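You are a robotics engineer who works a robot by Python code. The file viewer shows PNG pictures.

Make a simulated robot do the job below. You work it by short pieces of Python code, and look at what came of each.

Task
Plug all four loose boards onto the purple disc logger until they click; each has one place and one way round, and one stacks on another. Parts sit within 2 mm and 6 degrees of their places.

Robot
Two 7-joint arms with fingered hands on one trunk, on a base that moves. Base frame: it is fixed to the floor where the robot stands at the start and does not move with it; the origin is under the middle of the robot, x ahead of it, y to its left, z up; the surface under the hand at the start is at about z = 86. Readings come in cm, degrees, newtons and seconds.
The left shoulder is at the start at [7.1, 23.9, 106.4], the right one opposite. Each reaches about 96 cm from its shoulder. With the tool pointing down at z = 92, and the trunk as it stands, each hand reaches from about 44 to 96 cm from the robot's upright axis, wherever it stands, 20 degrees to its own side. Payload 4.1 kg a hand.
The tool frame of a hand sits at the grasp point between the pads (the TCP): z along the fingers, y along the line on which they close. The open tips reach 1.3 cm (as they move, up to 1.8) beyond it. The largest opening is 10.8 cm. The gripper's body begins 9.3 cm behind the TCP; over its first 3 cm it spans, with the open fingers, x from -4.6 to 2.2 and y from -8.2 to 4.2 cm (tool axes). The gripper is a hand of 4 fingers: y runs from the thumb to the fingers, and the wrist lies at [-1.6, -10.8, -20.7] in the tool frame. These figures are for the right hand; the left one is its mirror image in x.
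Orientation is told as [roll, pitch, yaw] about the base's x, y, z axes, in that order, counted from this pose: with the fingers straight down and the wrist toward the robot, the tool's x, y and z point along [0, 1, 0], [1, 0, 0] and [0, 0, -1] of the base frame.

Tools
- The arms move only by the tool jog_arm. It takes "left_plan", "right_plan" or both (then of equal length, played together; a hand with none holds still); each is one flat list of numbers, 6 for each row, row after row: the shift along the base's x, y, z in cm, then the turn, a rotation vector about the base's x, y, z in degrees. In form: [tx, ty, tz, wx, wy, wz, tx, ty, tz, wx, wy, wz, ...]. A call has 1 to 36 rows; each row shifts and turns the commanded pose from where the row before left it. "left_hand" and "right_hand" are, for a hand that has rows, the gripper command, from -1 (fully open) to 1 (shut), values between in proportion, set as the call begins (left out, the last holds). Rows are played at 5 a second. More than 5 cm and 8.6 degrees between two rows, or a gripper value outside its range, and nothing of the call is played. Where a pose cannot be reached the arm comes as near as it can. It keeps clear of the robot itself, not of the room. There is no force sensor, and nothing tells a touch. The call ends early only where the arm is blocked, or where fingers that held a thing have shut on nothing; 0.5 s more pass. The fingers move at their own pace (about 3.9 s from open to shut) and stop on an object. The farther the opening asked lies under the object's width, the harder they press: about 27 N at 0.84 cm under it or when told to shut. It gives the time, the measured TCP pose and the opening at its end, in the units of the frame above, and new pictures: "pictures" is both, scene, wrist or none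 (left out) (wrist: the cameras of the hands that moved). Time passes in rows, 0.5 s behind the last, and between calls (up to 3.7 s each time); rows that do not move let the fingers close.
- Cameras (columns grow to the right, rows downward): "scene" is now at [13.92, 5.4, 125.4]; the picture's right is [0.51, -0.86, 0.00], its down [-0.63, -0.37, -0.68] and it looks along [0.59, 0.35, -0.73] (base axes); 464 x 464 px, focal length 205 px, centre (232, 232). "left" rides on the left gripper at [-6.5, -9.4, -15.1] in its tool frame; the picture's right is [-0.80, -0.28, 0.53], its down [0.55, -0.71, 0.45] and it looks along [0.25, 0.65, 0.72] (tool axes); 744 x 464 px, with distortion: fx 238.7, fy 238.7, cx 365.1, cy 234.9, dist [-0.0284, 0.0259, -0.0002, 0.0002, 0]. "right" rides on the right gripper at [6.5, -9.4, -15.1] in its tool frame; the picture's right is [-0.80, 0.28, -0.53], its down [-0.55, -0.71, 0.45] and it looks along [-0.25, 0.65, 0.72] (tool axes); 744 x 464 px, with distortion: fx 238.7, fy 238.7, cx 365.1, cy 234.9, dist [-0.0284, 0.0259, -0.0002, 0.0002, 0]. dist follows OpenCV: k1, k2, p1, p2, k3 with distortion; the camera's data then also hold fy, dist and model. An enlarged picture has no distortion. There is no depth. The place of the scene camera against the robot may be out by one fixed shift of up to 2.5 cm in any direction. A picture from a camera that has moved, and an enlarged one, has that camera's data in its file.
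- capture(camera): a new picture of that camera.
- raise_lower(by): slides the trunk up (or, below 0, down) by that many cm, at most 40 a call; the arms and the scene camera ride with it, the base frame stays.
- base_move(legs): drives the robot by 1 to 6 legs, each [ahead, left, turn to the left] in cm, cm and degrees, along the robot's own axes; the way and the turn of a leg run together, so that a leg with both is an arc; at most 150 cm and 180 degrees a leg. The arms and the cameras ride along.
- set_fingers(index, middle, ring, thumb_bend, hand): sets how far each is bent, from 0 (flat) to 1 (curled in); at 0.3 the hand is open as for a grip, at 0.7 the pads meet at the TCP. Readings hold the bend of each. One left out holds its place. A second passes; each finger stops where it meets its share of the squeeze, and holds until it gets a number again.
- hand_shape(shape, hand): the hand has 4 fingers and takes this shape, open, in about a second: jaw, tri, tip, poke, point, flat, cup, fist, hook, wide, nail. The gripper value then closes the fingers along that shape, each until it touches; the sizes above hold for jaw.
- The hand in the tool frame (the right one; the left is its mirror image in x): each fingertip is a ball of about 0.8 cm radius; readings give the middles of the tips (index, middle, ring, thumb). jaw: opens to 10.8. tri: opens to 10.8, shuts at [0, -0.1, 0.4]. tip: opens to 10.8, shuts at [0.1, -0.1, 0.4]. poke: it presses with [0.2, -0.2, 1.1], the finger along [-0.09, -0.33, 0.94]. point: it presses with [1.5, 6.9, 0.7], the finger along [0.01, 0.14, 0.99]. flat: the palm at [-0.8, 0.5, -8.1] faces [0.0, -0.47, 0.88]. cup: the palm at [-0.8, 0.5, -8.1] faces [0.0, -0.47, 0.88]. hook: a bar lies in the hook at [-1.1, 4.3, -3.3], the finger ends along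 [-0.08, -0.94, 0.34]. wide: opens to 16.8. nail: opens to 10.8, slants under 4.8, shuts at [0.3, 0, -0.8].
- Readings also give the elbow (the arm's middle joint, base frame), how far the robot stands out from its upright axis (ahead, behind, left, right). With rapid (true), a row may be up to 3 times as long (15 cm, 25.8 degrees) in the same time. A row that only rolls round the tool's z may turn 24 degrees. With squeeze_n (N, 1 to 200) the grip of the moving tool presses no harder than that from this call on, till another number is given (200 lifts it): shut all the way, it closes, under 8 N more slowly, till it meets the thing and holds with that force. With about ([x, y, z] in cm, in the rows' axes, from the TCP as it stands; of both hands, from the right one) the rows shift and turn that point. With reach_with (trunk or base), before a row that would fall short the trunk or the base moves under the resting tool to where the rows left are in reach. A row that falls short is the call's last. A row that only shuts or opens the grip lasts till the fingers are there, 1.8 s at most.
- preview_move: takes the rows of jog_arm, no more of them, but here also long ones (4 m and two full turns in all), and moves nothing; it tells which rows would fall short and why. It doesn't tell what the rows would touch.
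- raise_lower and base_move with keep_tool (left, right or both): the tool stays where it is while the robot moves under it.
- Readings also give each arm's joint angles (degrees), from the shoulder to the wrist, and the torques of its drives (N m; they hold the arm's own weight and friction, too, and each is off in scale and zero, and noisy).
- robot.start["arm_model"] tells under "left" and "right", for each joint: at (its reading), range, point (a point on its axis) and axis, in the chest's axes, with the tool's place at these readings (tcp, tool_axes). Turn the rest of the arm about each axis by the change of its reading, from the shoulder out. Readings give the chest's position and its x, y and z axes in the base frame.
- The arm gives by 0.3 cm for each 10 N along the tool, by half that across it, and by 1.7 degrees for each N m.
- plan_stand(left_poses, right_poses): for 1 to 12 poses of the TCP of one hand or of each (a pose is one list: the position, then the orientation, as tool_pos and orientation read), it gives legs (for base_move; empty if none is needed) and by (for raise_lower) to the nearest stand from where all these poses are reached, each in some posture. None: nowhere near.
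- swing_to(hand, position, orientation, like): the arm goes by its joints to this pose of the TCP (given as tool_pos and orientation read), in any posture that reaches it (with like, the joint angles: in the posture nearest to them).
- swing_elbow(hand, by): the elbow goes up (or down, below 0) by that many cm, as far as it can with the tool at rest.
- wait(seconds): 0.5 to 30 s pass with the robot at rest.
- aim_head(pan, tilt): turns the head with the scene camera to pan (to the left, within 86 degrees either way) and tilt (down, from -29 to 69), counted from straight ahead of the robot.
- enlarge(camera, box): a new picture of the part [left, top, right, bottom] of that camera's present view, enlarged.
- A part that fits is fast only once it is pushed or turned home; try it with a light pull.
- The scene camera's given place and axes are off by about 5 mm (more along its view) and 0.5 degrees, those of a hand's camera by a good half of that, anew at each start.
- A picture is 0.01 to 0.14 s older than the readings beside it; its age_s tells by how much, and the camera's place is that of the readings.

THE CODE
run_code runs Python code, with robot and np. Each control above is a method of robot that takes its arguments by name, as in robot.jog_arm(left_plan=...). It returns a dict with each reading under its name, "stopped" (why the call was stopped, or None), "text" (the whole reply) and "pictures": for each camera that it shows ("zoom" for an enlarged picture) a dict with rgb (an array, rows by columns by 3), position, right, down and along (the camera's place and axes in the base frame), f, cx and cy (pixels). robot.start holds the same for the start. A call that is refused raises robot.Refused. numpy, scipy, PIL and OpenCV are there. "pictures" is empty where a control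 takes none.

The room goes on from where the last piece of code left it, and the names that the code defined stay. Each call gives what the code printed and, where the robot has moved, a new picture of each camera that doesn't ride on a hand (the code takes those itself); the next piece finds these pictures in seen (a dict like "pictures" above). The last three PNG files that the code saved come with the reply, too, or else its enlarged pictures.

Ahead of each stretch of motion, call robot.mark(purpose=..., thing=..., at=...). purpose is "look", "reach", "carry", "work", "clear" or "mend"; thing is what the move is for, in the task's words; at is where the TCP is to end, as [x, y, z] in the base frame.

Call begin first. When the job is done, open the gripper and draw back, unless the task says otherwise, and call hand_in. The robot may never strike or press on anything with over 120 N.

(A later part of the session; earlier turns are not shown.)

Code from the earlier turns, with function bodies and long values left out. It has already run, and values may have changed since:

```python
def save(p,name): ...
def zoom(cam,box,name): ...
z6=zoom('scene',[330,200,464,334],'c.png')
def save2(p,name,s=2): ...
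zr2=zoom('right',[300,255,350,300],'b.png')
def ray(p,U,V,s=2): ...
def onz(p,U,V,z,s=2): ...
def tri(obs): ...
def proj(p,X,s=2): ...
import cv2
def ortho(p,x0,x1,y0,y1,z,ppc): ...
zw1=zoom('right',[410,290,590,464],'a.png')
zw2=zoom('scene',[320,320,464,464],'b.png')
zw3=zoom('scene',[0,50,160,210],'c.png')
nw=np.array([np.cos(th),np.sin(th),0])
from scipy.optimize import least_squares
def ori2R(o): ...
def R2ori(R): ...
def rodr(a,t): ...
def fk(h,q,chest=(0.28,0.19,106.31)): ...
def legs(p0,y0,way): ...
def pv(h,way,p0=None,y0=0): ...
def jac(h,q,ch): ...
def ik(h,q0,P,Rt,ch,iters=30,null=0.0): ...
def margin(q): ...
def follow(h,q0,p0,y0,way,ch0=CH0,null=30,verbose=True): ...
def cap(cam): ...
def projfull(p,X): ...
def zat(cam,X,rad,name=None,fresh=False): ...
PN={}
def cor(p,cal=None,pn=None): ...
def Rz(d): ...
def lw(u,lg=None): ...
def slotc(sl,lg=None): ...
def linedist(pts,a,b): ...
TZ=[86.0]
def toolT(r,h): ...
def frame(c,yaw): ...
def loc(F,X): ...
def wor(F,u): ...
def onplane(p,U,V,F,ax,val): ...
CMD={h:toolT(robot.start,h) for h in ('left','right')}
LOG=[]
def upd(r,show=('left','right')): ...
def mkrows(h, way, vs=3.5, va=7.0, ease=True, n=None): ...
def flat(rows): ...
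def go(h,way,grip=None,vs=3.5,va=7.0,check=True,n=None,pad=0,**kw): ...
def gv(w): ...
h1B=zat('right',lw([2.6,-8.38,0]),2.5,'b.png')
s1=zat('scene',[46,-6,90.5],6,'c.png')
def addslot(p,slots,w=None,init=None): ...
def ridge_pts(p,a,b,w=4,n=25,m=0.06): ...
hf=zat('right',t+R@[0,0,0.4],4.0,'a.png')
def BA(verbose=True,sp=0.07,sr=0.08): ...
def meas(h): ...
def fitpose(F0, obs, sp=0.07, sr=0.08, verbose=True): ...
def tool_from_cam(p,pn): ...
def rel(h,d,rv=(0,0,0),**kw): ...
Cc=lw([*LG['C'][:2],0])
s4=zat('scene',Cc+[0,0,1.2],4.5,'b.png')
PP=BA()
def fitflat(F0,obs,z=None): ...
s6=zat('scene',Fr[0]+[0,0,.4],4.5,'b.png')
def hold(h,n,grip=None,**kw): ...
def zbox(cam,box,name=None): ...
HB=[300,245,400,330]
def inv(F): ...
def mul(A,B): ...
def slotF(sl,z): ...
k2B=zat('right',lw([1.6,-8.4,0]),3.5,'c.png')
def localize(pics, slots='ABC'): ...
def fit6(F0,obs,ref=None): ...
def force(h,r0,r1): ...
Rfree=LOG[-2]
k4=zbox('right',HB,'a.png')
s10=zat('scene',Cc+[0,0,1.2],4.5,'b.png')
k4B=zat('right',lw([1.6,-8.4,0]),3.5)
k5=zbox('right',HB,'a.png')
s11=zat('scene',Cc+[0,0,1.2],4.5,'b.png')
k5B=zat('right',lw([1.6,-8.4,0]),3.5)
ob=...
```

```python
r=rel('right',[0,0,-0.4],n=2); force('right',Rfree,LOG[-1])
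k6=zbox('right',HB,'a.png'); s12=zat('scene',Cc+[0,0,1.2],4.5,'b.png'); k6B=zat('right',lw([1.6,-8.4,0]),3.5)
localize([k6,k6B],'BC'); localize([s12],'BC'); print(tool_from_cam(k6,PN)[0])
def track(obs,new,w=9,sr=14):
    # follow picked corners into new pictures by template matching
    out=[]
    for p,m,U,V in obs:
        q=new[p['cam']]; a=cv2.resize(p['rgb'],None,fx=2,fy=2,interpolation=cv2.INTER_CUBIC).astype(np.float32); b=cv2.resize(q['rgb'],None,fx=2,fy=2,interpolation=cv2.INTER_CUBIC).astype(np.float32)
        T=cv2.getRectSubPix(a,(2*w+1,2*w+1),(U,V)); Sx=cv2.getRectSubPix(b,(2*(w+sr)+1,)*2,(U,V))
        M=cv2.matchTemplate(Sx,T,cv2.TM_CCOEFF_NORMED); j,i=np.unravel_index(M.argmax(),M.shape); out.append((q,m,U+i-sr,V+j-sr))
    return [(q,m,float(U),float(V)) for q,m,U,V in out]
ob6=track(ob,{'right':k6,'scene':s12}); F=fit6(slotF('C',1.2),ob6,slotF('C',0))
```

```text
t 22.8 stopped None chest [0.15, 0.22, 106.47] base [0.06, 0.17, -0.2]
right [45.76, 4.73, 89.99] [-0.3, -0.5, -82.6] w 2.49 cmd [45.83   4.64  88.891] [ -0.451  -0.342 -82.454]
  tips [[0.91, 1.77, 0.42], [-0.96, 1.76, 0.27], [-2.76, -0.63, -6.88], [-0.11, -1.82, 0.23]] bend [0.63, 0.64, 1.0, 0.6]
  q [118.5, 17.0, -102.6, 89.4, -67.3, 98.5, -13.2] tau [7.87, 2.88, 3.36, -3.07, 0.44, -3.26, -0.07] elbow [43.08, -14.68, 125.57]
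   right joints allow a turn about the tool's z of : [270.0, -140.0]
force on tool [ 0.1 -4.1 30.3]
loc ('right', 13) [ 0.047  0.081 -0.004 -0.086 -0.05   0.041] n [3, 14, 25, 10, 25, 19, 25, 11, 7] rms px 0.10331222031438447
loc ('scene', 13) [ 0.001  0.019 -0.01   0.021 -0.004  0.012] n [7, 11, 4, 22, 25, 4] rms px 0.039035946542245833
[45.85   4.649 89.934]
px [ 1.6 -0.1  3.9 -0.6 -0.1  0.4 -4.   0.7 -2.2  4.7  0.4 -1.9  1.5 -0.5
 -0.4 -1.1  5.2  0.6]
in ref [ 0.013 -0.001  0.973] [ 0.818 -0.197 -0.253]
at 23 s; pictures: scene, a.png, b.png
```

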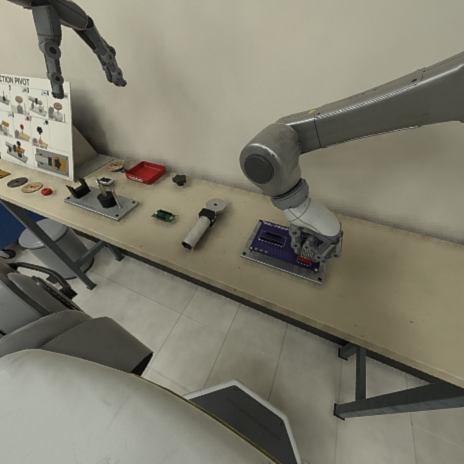

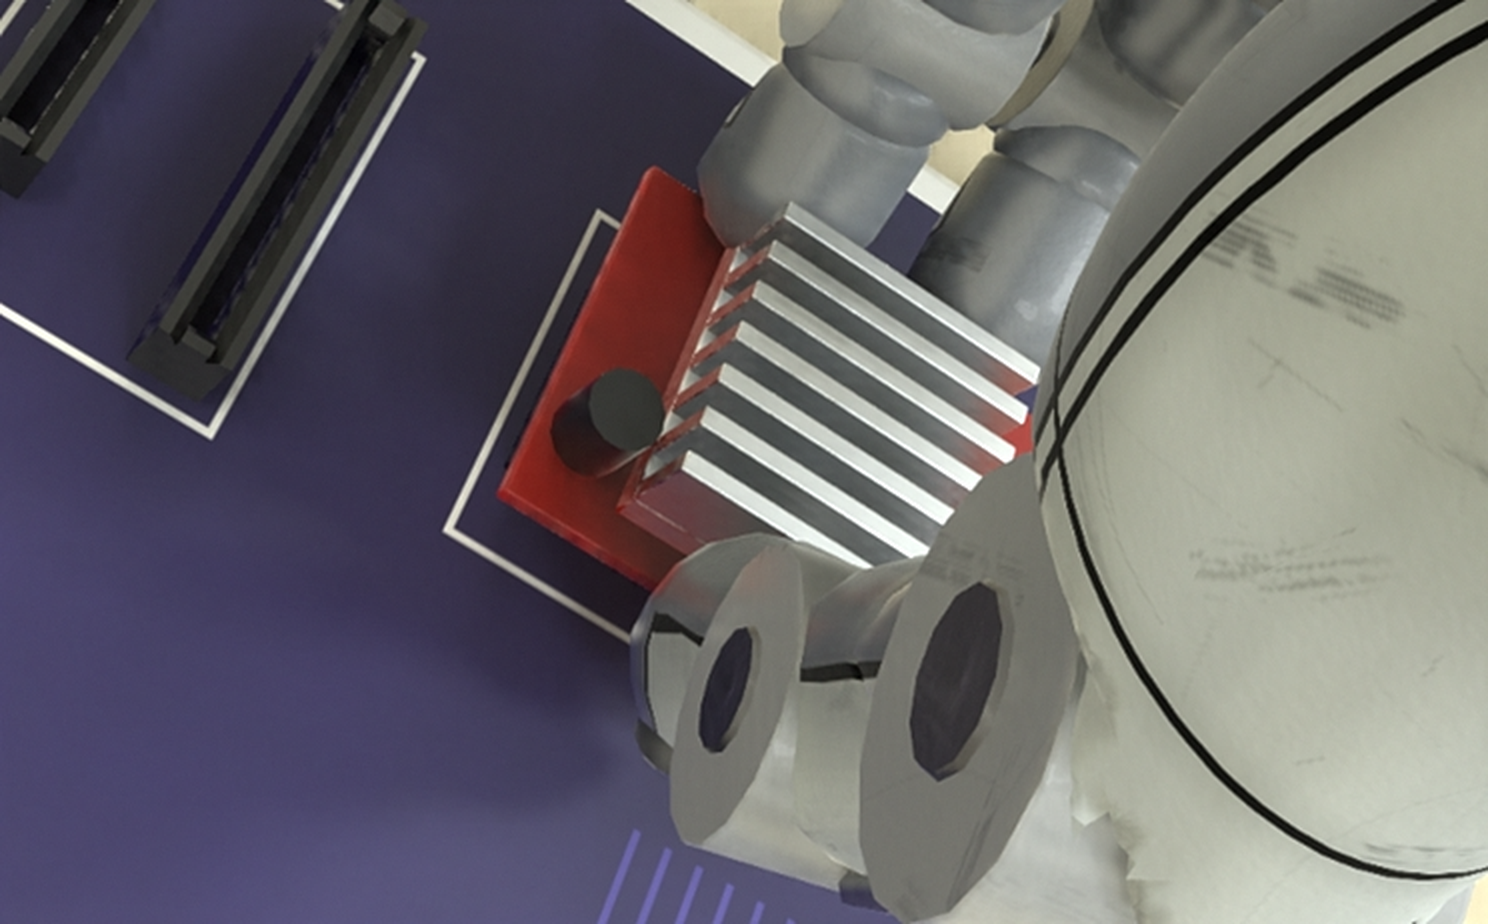

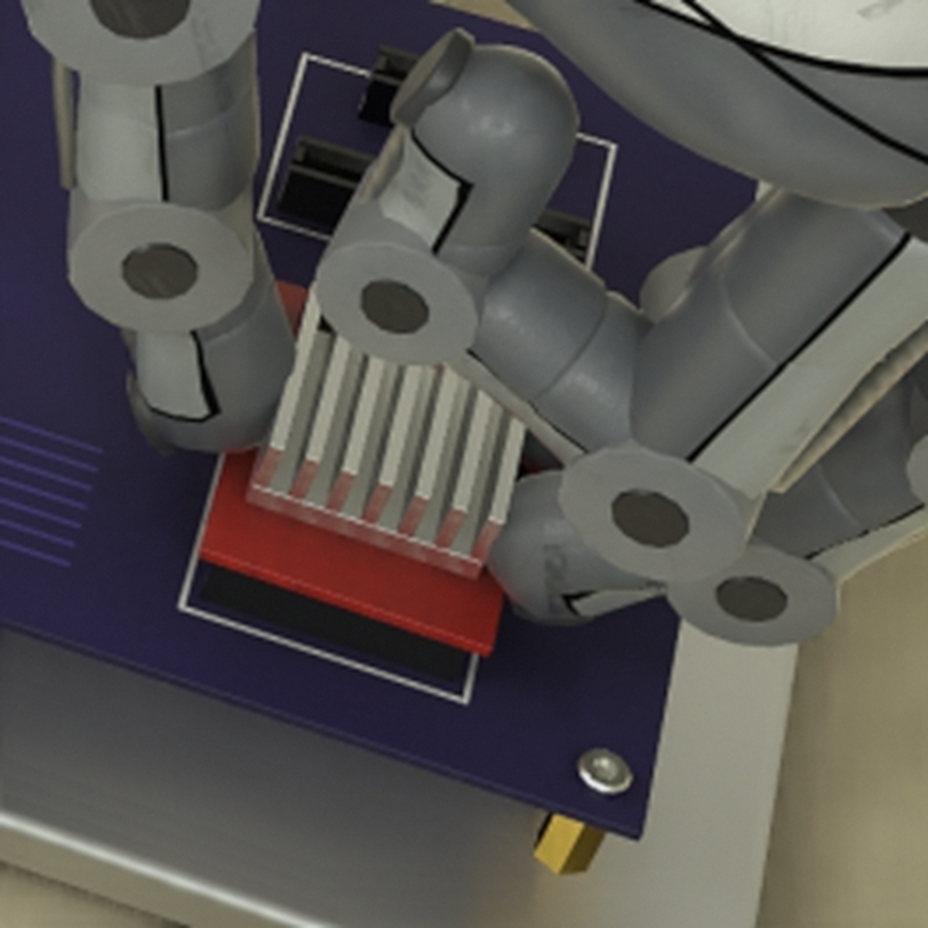

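```python
r=rel('right',[0,0,90.36-CMD['right'][0][2]],n=4); force('right',Rfree,LOG[-1])
k7=zbox('right',HB,'a.png'); s13=zat('scene',Cc+[0,0,1.2],4.5,'b.png'); k7B=zat('right',lw([1.6,-8.4,0]),3.5)
localize([k7,k7B],'BC'); localize([s13],'BC'); print(tool_from_cam(k7,PN)[0])
ob7=track(ob,{'right':k7,'scene':s13},sr=22); F=fit6(slotF('C',1.2),ob7,slotF('C',0))
```

```text
t 23.9 stopped None chest [0.31, 0.41, 106.29] base [0.06, 0.17, -0.2]
right [45.79, 4.64, 90.27] [-0.4, -0.3, -82.4] w 2.24 cmd [45.83  4.64 90.36] [ -0.451  -0.342 -82.454]
  tips [[0.97, 1.8, 0.41], [-0.99, 1.81, 0.4], [-2.76, -0.63, -6.88], [-0.16, -1.91, 0.33]] bend [0.62, 0.63, 1.0, 0.61]
  q [118.8, 17.4, -102.2, 89.8, -67.1, 98.6, -13.2] tau [20.07, 12.48, 8.91, -6.86, 0.35, 0.82, 0.29] elbow [42.87, -15.04, 125.72]
   right joints allow a turn about the tool's z of : [270.0, -150.0]
force on tool [-2.4 -1.4 -4. ]
loc ('right', 14) [ 0.022  0.045 -0.025 -0.063 -0.025  0.046] n [13, 20, 11, 25, 19, 25, 15, 10] rms px 0.07454740017120612
loc ('scene', 14) [-0.005  0.027 -0.009  0.03   0.001  0.003] n [6, 11, 3, 20, 3, 25, 4] rms px 0.04520099315179263
[45.89   4.668 90.181]
px [ 1.2  0.4  2.9 -0.4  1.3  1.  -3.5  0.1 -2.7  4.2 -0.1 -0.8  1.  -0.8
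  1.  -0.4  5.2 -0.8]
in ref [0.009 0.007 1.   ] [ 0.734  0.252 -0.179]
at 24 s; pictures: scene, a.png, b.png
```

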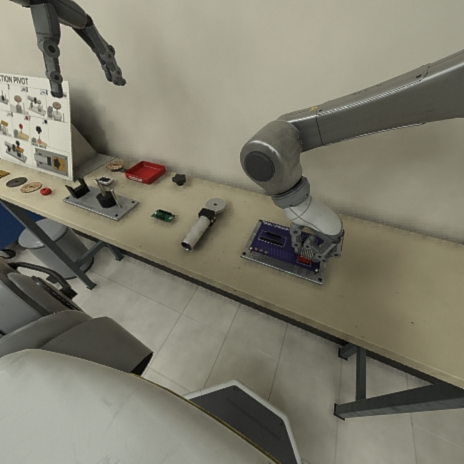

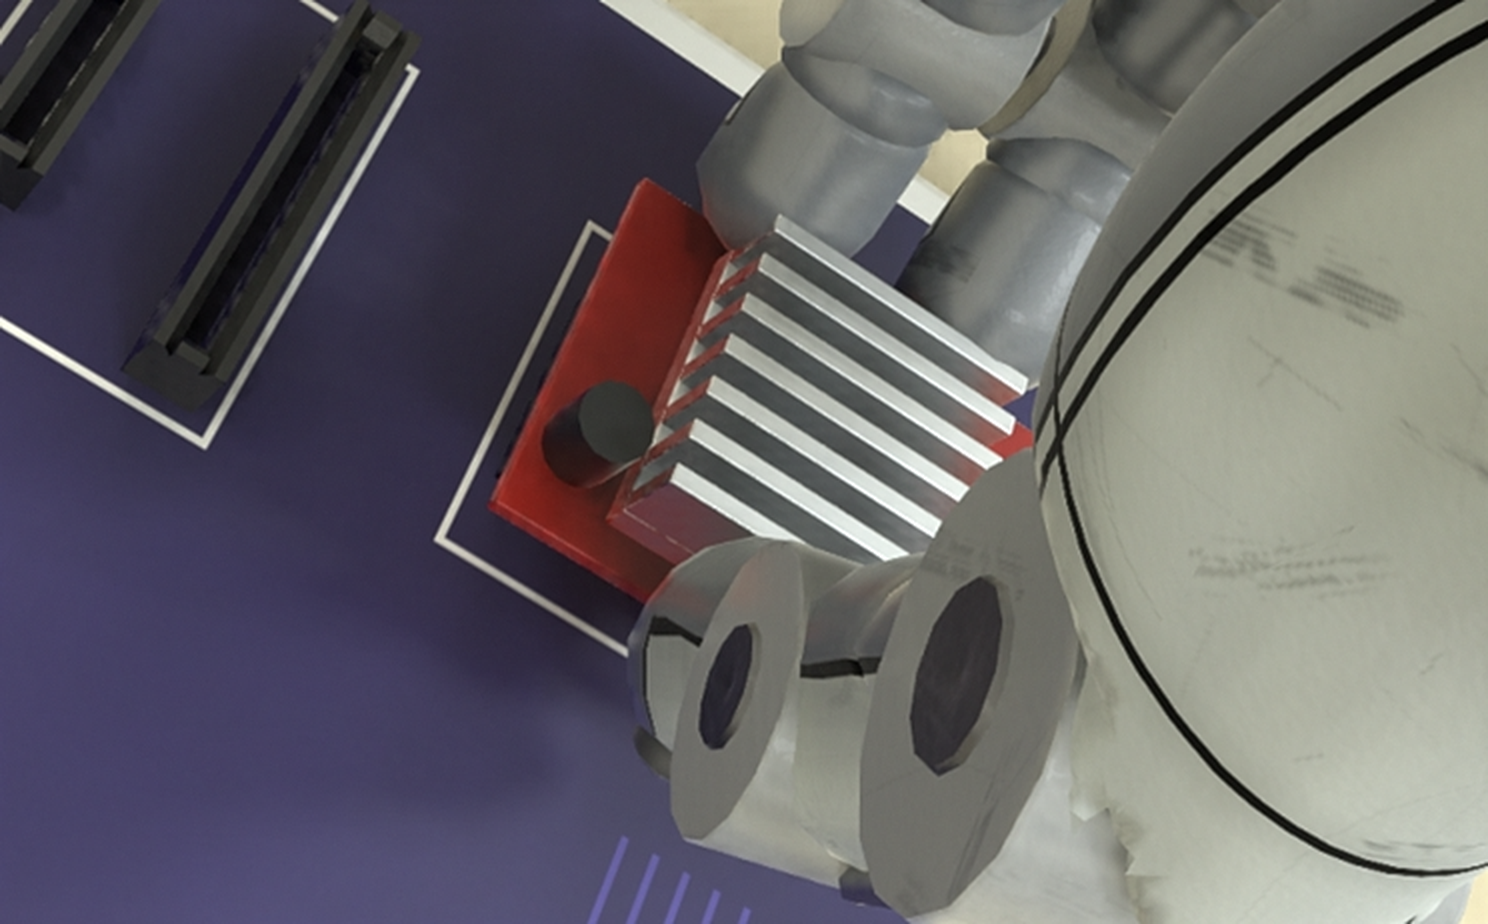

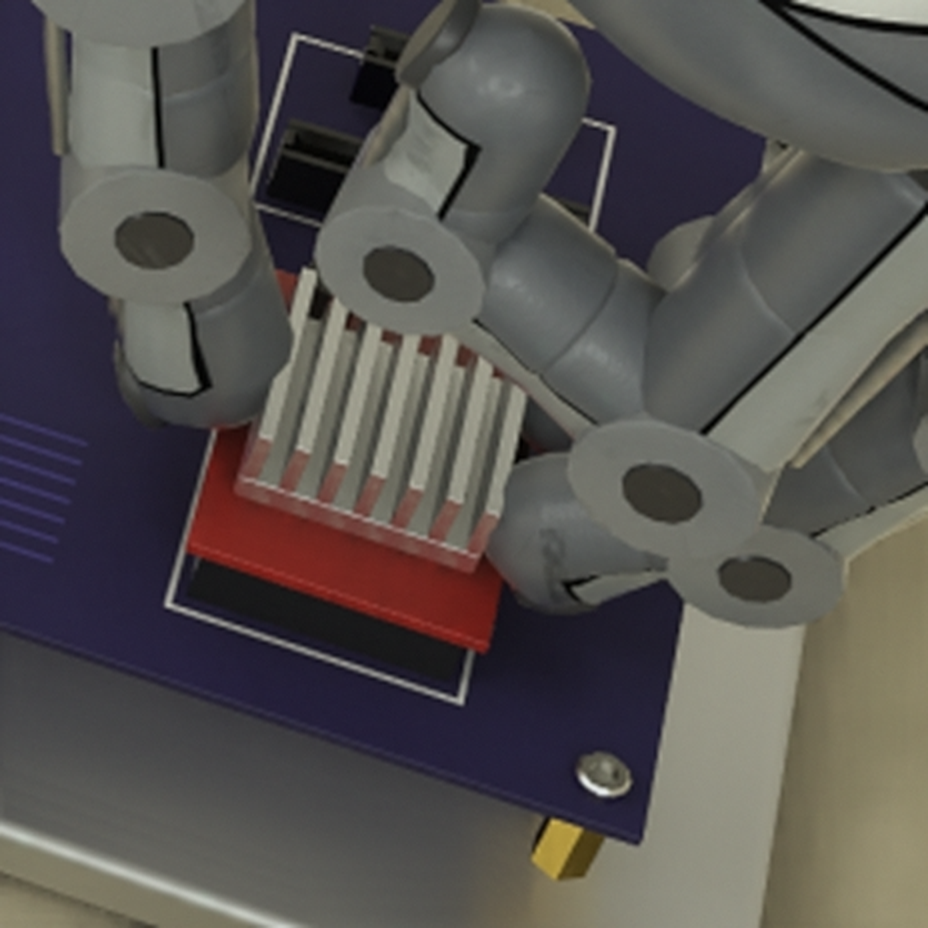

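```python
for a,b in [((522,541),(465,375)),((626,579),(537,418)),((821,152),(613,170)),((912,190),(678,211)),((746,778),(637,571)),((843,819),(709,616)),((1159,166),(846,242)),((1240,203),(908,282))]:
    X,e=tri([(cor(h1B),*a),(cor(k2B),*b)]); print(loc(slotF('B',0),X),np.round(e,3))
b=np.array([PP['b%d'%i] for i in range(4)]); v=b[0]+b[1]-b[2]-b[3]; yb=np.degrees(np.arctan2(v[1],v[0]))+90; Fb=frame(b.mean(0),yb); print('blue',Fb[0],yb)
save2(cap('right'),'a.png')
kb=zat('right',Fb[0],3.0,'b.png')
```

```text
[1.192 1.029 0.696] [0.005 0.005]
[0.604 1.027 0.708] [0.001 0.001]
[ 1.191 -1.027  0.681] [0.006 0.006]
[ 0.608 -1.028  0.688] [0.003 0.003]
[-0.589  1.61   0.688] [0.012 0.012]
[-1.184  1.632  0.719] [0.006 0.006]
[-0.602 -1.624  0.675] [0.001 0.001]
[-1.186 -1.615  0.695] [0. 0.]
blue [62.163  4.051 86.972] 120.64494166534286
at 24 s; pictures: a.png, b.png
```

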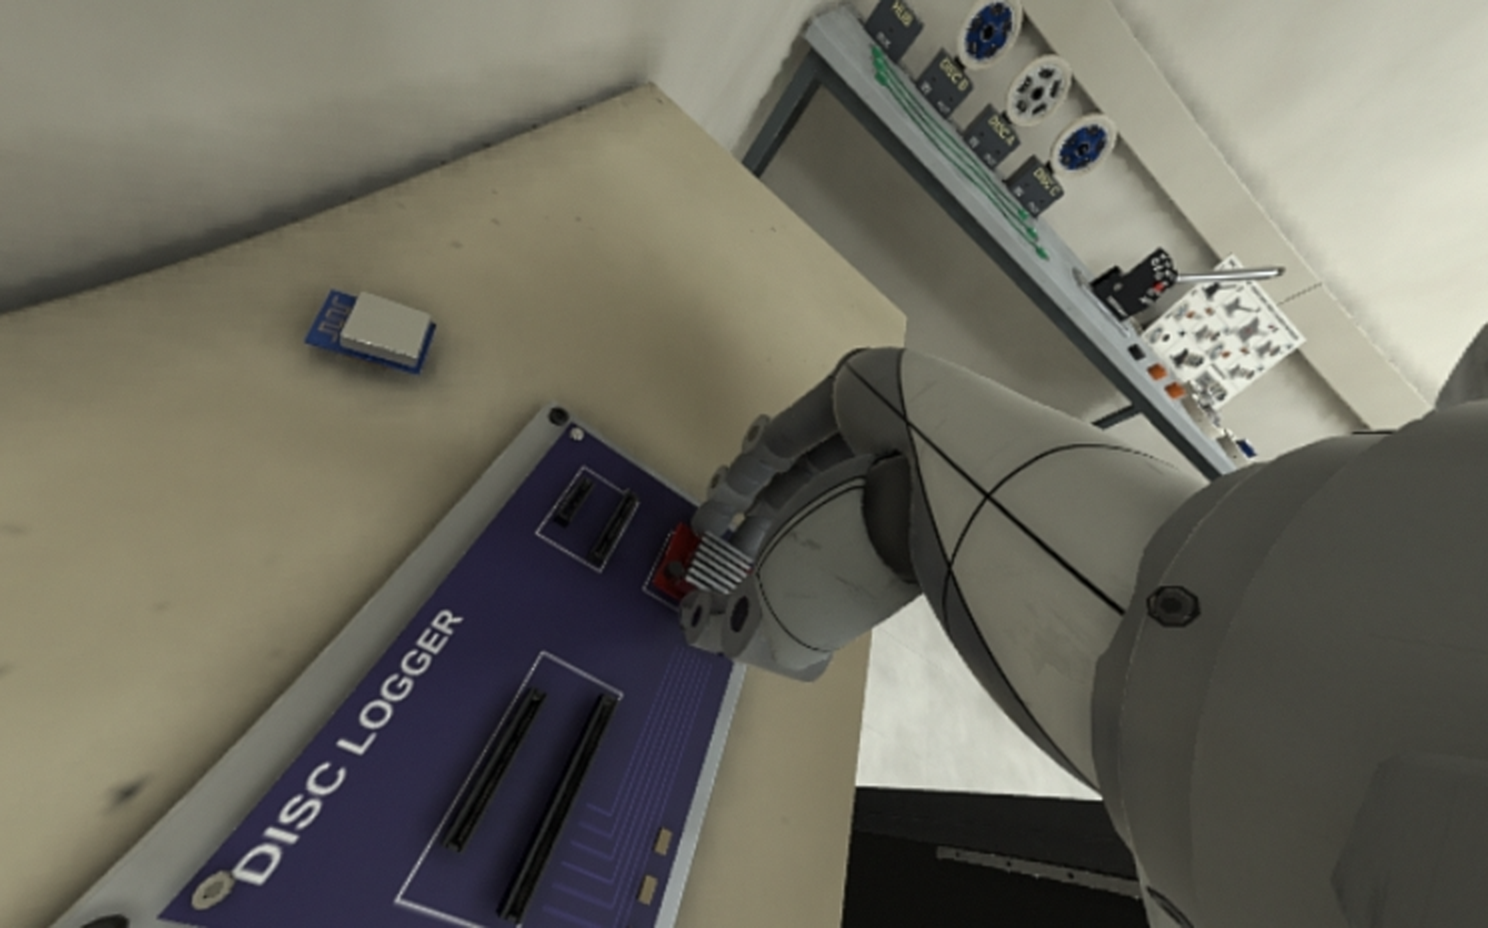

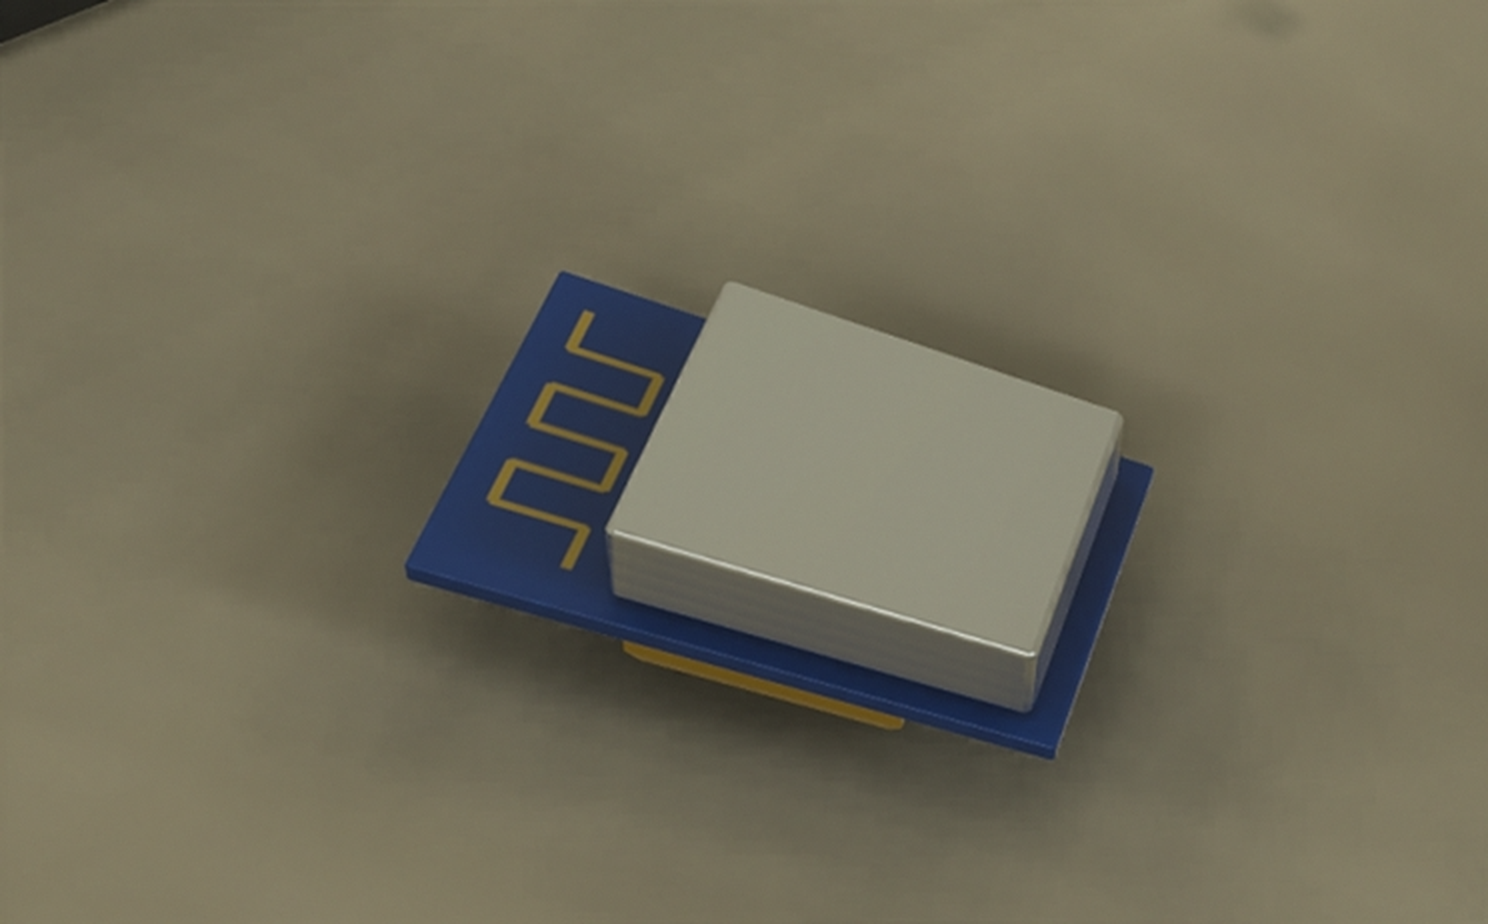

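```python
for z_,c_ in ((zw2,'scene'),(zw1,'right'),(z6,'scene'),(zw3,'scene')): z_['cam']=c_; z_['sid']=0
for q in [(0,107),(300,234),(725,410)]: print('skirt floor',onz(cor(zw2),*q,0)@nw)
for q in [(117,236),(87,612)]: print('feet',onz(cor(zw2),*q,0)@nw)
for q in [(30,20),(920,388)]: print('front',onz(cor(zw2),*q,TZ[0])@nw)
for q in [(0,80),(927,309)]: print('back',onz(cor(z6),*q,TZ[0])@nw)
for q in [(525,548),(770,632)]: print('skirt R',onz(cor(zw1),*q,0)@nw)
T6=toolT(s6['r'],'right'); print('middle PIP',onplane(s6,782,663,T6,0,-1.9),'DIP',onplane(s6,562,712,T6,0,-1.8),'ring PIP',onplane(s6,385,463,T6,0,-3.8))
T1=toolT(hf['r'],'right'); X=wor(T1,hf['r']['right_fingertips'][0]); q=cor(hf); print('r finger',78/2/q['f']*((X-q['position'])@q['along']))
X=wor(T1,hf['r']['right_fingertips'][3]); q=cor(s1); print('r thumb',np.linalg.norm(ray(q,200,280)[1]-ray(q,322,280)[1])/2*np.linalg.norm(X-q['position']))
BL=[(1.4,-1.8,0),(-1.4,-1.8,0),(-1.4,1.8,0),(1.4,1.8,0),(1.18,-.78,.7),(-1.18,-.78,.7),(-1.18,1.58,.7),(1.18,1.58,.7)]
ob=[(kb,m,*u) for m,u in zip(BL,[(405,566),(563,270),(1154,468),(1056,747),(607,527),(728,281),(1123,413),(1034,654)])]+[(zr2,m,*u) for m,u in zip(BL,[(612,318),(861,323),(897,658),(640,662),(668,391),(881,393),(906,618),(691,620)])]
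Fb,yb=fitflat(Fb,ob); print(Fb[0]@nw)
kw=zbox('right',[300,0,480,180],'a.png')
```

```text
skirt floor 68.29305580047226
skirt floor 68.21633714347513
skirt floor 68.41133926982982
feet 61.90938592310388
feet 36.31186947800324
front 33.87416752210796
front 33.570804433405925
back 67.8197866149358
back 68.029121267928
skirt R 69.35461992930584
skirt R 69.85005529639325
middle PIP [-1.9    5.577 -3.81 ] DIP [-1.8   4.42 -0.94] ring PIP [-3.8    2.453 -3.555]
r finger 0.7569487816357066
r thumb 0.7937892726641079
[ 62.125   4.062 120.851  87.038] [-1.6 -0.7 -2.7 -0.8  0.9 -1.4 -0.1  2.5  1.3  1.4  0.4 -1.3 -0.5  0.3
  0.7  0.7  1.5 -0.3 -0.3  1.7 -0.2  0.4  2.9 -0.3  1.2  0.1 -0.5  2.3
 -1.2 -0.2 -1.2 -0.5]
62.18519415978011
at 24 s; pictures: a.png
```

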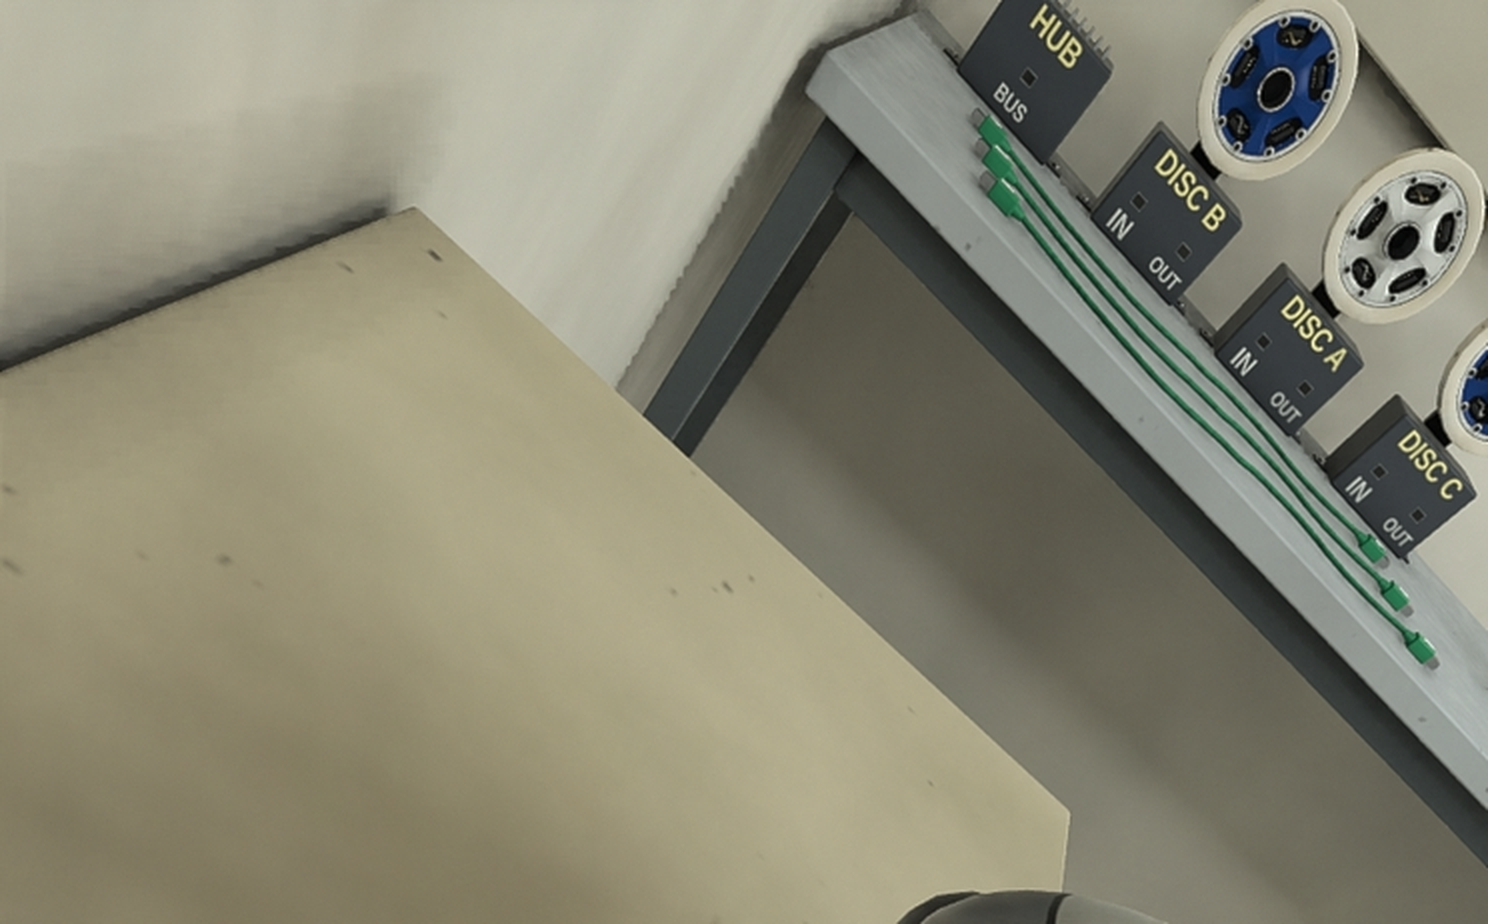

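```python
Fb=frame([62.14,4.06,87.0],120.8)
RB=ori2R([0,0,30.8]); RB=rodr(RB[:,0],np.radians(-3.5))@RB
print('thumb vs finger height',(RB@[0,-1.8,.34])[2],(RB@[0,1.8,.43])[2])
GB=wor(Fb,[0.08,0.45,1.11]); P=CMD['right'][0].copy()
way=[(P+[0,0,2.6],-80),(P+[3,0,4.2],-55),(GB+[-1.2,-0.2,4.3],rodr([0,0,1],np.radians(-6))@RB),(GB+[0,0,1.3],RB)]
print(robot.preview_move(right_plan=flat(mkrows('right',way+[(GB,RB)],vs=1.6)[0]))['text'])
robot.mark(purpose='clear',thing='red board',at=[45.8,4.6,93.0])
r=rel('right',[0,0,-0.12],grip=gv(3.7),pad=1)
robot.mark(purpose='reach',thing='blue board',at=[float(v) for v in GB.round(1)])
r=go('right',way,vs=1.6)
b1=zbox('right',[290,245,400,340],'a.png'); sb1=zat('scene',Fb[0]+[0,0,1],4.5,'b.png'); lb1=zat('left',Fb[0]+[1,0,2],6,'c.png')
```

```text
thumb vs finger height -0.44925320262617713 -0.3193105921586604
every row is in reach
right fingertips at the last pose, as now bent (base frame): [[62.8, 5.6, 87.8], [63.7, 4.0, 87.8], [62.2, 1.1, 94.9], [60.1, 2.9, 87.7]]
t 24.8 stopped None chest [0.3, 0.4, 106.33] base [0.06, 0.17, -0.2]
right [45.75, 4.68, 90.28] [-0.3, -0.2, -82.4] w 2.68 cmd [45.83  4.64 90.24] [ -0.451  -0.342 -82.454]
  tips [[0.92, 2.04, 0.41], [-1.03, 2.07, 0.42], [-2.76, -0.63, -6.88], [-0.1, -2.05, 0.32]] bend [0.6, 0.61, 1.0, 0.6]
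  q [118.8, 17.4, -102.2, 89.8, -67.1, 98.5, -13.0] tau [18.86, 11.13, 8.0, -5.72, 0.8, 0.65, 0.16] elbow [42.84, -15.01, 126.05]
   right joints allow a turn about the tool's z of : [270.0, -150.0]
t 29.7 stopped None chest [0.43, 0.22, 106.25] base [0.06, 0.17, -0.2]
right [61.62, 4.08, 89.43] [0.0, -3.3, 31.0] w 3.71 cmd [61.713  3.898 89.41 ] [ 0.  -3.5 30.8]
  tips [[0.85, 2.59, 0.37], [-1.06, 2.58, 0.49], [-2.72, -0.8, -6.03], [-0.2, -2.74, 0.24]] bend [0.56, 0.56, 0.95, 0.56]
  q [107.2, 42.6, -98.0, 97.8, -105.2, 43.8, -120.4] tau [21.25, 7.3, 10.02, -5.99, 0.34, -0.61, 0.17] elbow [43.44, -33.2, 122.81]
   right joints allow a turn about the tool's z of : [350.0, -20.0]
at 30 s; pictures: scene, a.png, b.png, c.png
```

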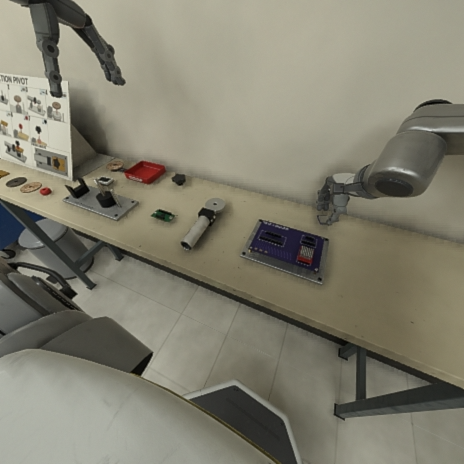

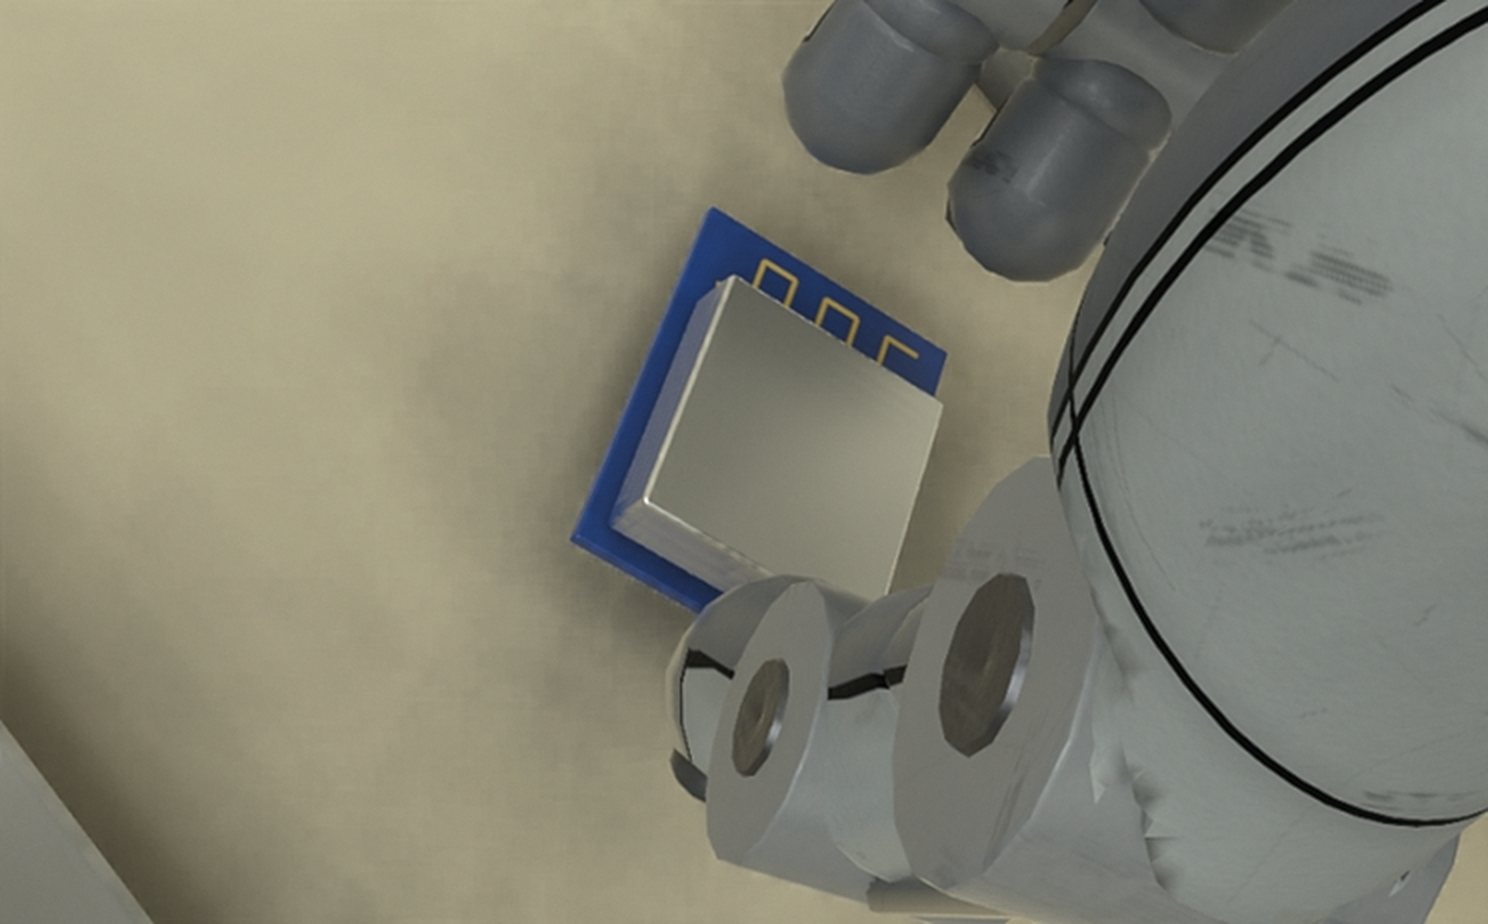

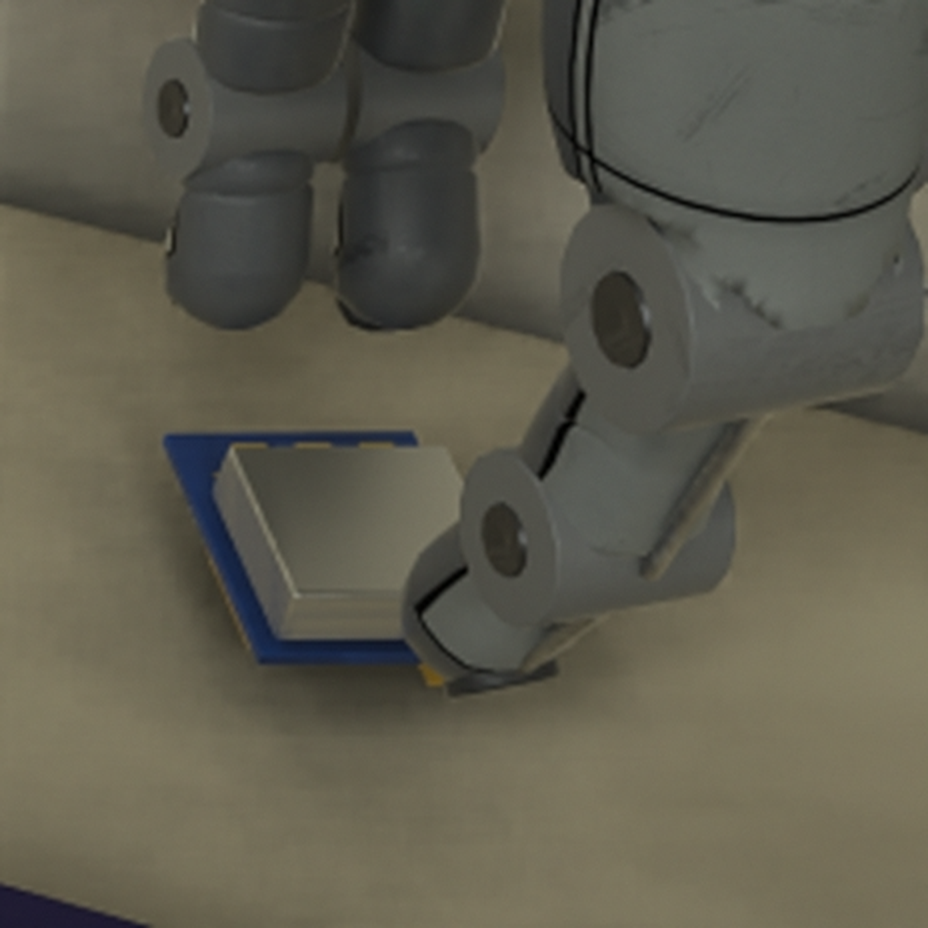

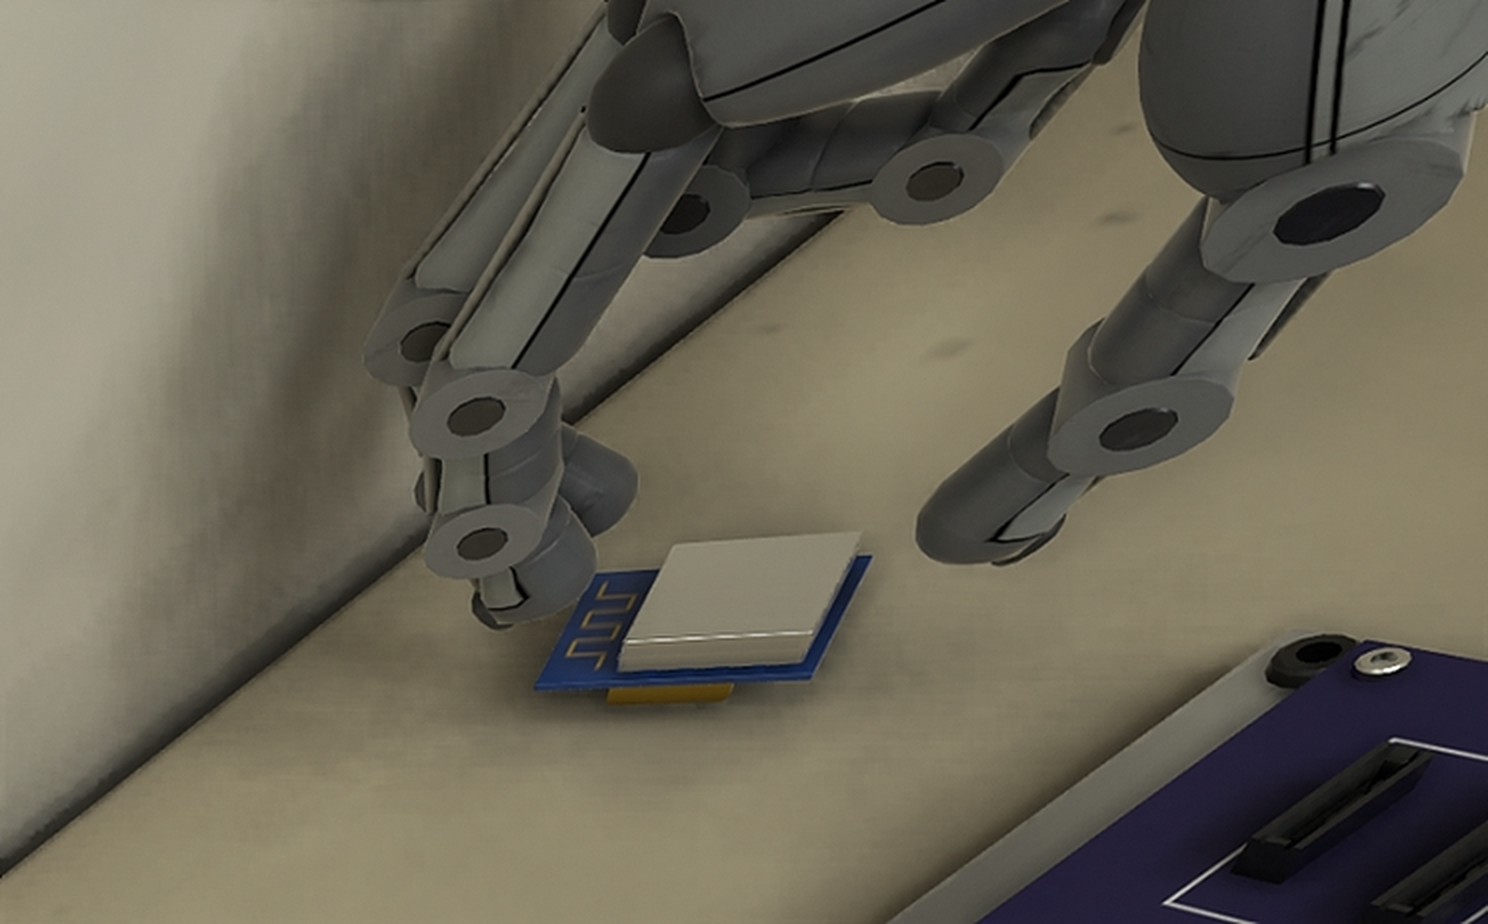

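```python
def loc_on(F,obs):
    p=obs[0][0]; key=(p['cam'],p['sid'])
    s=least_squares(lambda x:np.concatenate([(proj(cor(o[0],None,{key:x}),wor(F,o[1]))-o[2:])/1.5 for o in obs]+[x/([.12]*3+[.1]*3)]),np.zeros(6)); PN[key]=s.x; print(key,s.x,(s.fun[:-6]*1.5).round(1))
loc_on(Fb,[(b1,BL[i],*u) for i,u in {0:(712,207),1:(947,352),3:(572,537),4:(734,275),5:(943,404),7:(645,499)}.items()])
loc_on(Fb,[(sb1,BL[i],*u) for i,u in {0:(164,436),1:(414,432),3:(259,657),4:(231,446),5:(446,446),7:(297,595)}.items()])
loc_on(Fb,[(lb1,BL[i],*u) for i,u in {0:(534,686),2:(873,556),3:(812,675),4:(623,642),5:(674,545),6:(863,531),7:(812,632)}.items()])
T=tool_from_cam(b1,PN); print(T[0],R2ori(T[1])); print(loc(Fb,wor(T,[[.9,2.6,.42],[-.97,2.6,.42],[-.15,-2.7,.3]])))
for a,b,c in [((863,92),(235,262),(536,568)),((1030,200),(405,262),(578,490))]:
    X,e=tri([(cor(b1),*a),(cor(sb1),*b),(cor(lb1),*c)]); print(loc(Fb,X),e)
X,e=tri([(cor(sb1),478,608),(cor(lb1),985,510)]); print(loc(Fb,X),e)
lr=zat('left',Cc+[1,0,0.7],2.6,'a.png'); sr_=zat('scene',Cc+[0,0,1],3.2,'b.png'); rr_=zat('right',Cc+[0,0,1],3.2,'c.png')
```

```text
('right', 16) [ 0.048  0.109  0.169 -0.043  0.01   0.039] [ 0.2 -1.3 -0.2  1.7  2.8 -1.8 -0.6 -0.1 -1.1  1.  -1.2  0.8]
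('scene', 16) [ 0.035  0.003  0.047 -0.    -0.027 -0.026] [ 1.1 -2.3 -0.7 -0.   2.8 -0.3 -0.5  1.9 -1.9  0.4 -0.8  0.4]
('left', 16) [ 0.027 -0.023  0.002  0.012  0.001  0.001] [-0.4 -0.2 -0.6 -0.1  0.2 -0.7  0.9 -0.3  0.5 -0.  -0.2  0.9 -0.4  0.4]
[61.647  4.01  89.412] [-0.067 -3.317 30.874]
[[ 1.112 -2.17   2.142]
 [-0.758 -2.172  2.144]
 [ 0.055  3.127  1.957]]
[ 1.133 -2.203  2.223] [0.0729013318381944, 0.05174869499557068, 0.12394023895969476]
[-0.754 -2.201  2.227] [0.05603523711455371, 0.07182084090350156, 0.12733282808043137]
[0.079 3.017 1.943] [0.06545499305889103, 0.06545499305889593]
Traceback (most recent call last):
  File "code43", line 11, in <module>
    lr=zat('left',Cc+[1,0,0.7],2.6,'a.png'); sr_=zat('scene',Cc+[0,0,1],3.2,'b.png'); rr_=zat('right',Cc+[0,0,1],3.2,'c.png')
  File "code15", line 19, in zat
    z=robot.enlarge(camera=cam,box=[int(round(v)) for v in box])['pictures']['zoom']; z['cam']=cam; z['sid']=STATE['id']; z['r']={k:v for k,v in STATE['r'].items() if k!='pictures'}
      ~~~~~~~~~~~~~^^^^^^^^^^^^^^^^^^^^^^^^^^^^^^^^^^^^^^^^^^^^^
Refused: 754 is not a number from 0 to 744
at 30 s; pictures: none, as the robot has not moved
```

```python
sr_=zat('scene',Cc+[0,0,1],3.2)
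r=rel('right',Fb[1]@[-0.1,0,-1.38],n=3)
b2=zbox('right',[290,245,400,340],'a.png'); sb2=zat('scene',Fb[0]+[0,0,1],4.0,'b.png'); lb2=zat('left',Fb[0]+[0,0,0.5],3.8,'c.png')
```

```text
t 30.6 stopped None chest [0.45, 0.22, 106.25] base [0.06, 0.17, -0.2]
right [61.62, 3.88, 87.87] [-0.1, -3.3, 31.0] w 3.71 cmd [61.764  3.812 88.03 ] [ 0.  -3.5 30.8]
  tips [[0.85, 2.59, 0.37], [-1.06, 2.58, 0.49], [-2.72, -0.8, -6.03], [-0.2, -2.74, 0.24]] bend [0.56, 0.56, 0.95, 0.56]
  q [105.9, 42.2, -98.4, 98.0, -107.3, 43.2, -119.1] tau [21.66, 7.32, 10.01, -5.83, 0.37, -0.48, 0.09] elbow [43.83, -33.21, 121.87]
   right joints allow a turn about the tool's z of : [350.0, -20.0]
at 31 s; pictures: scene, a.png, b.png, c.png
```

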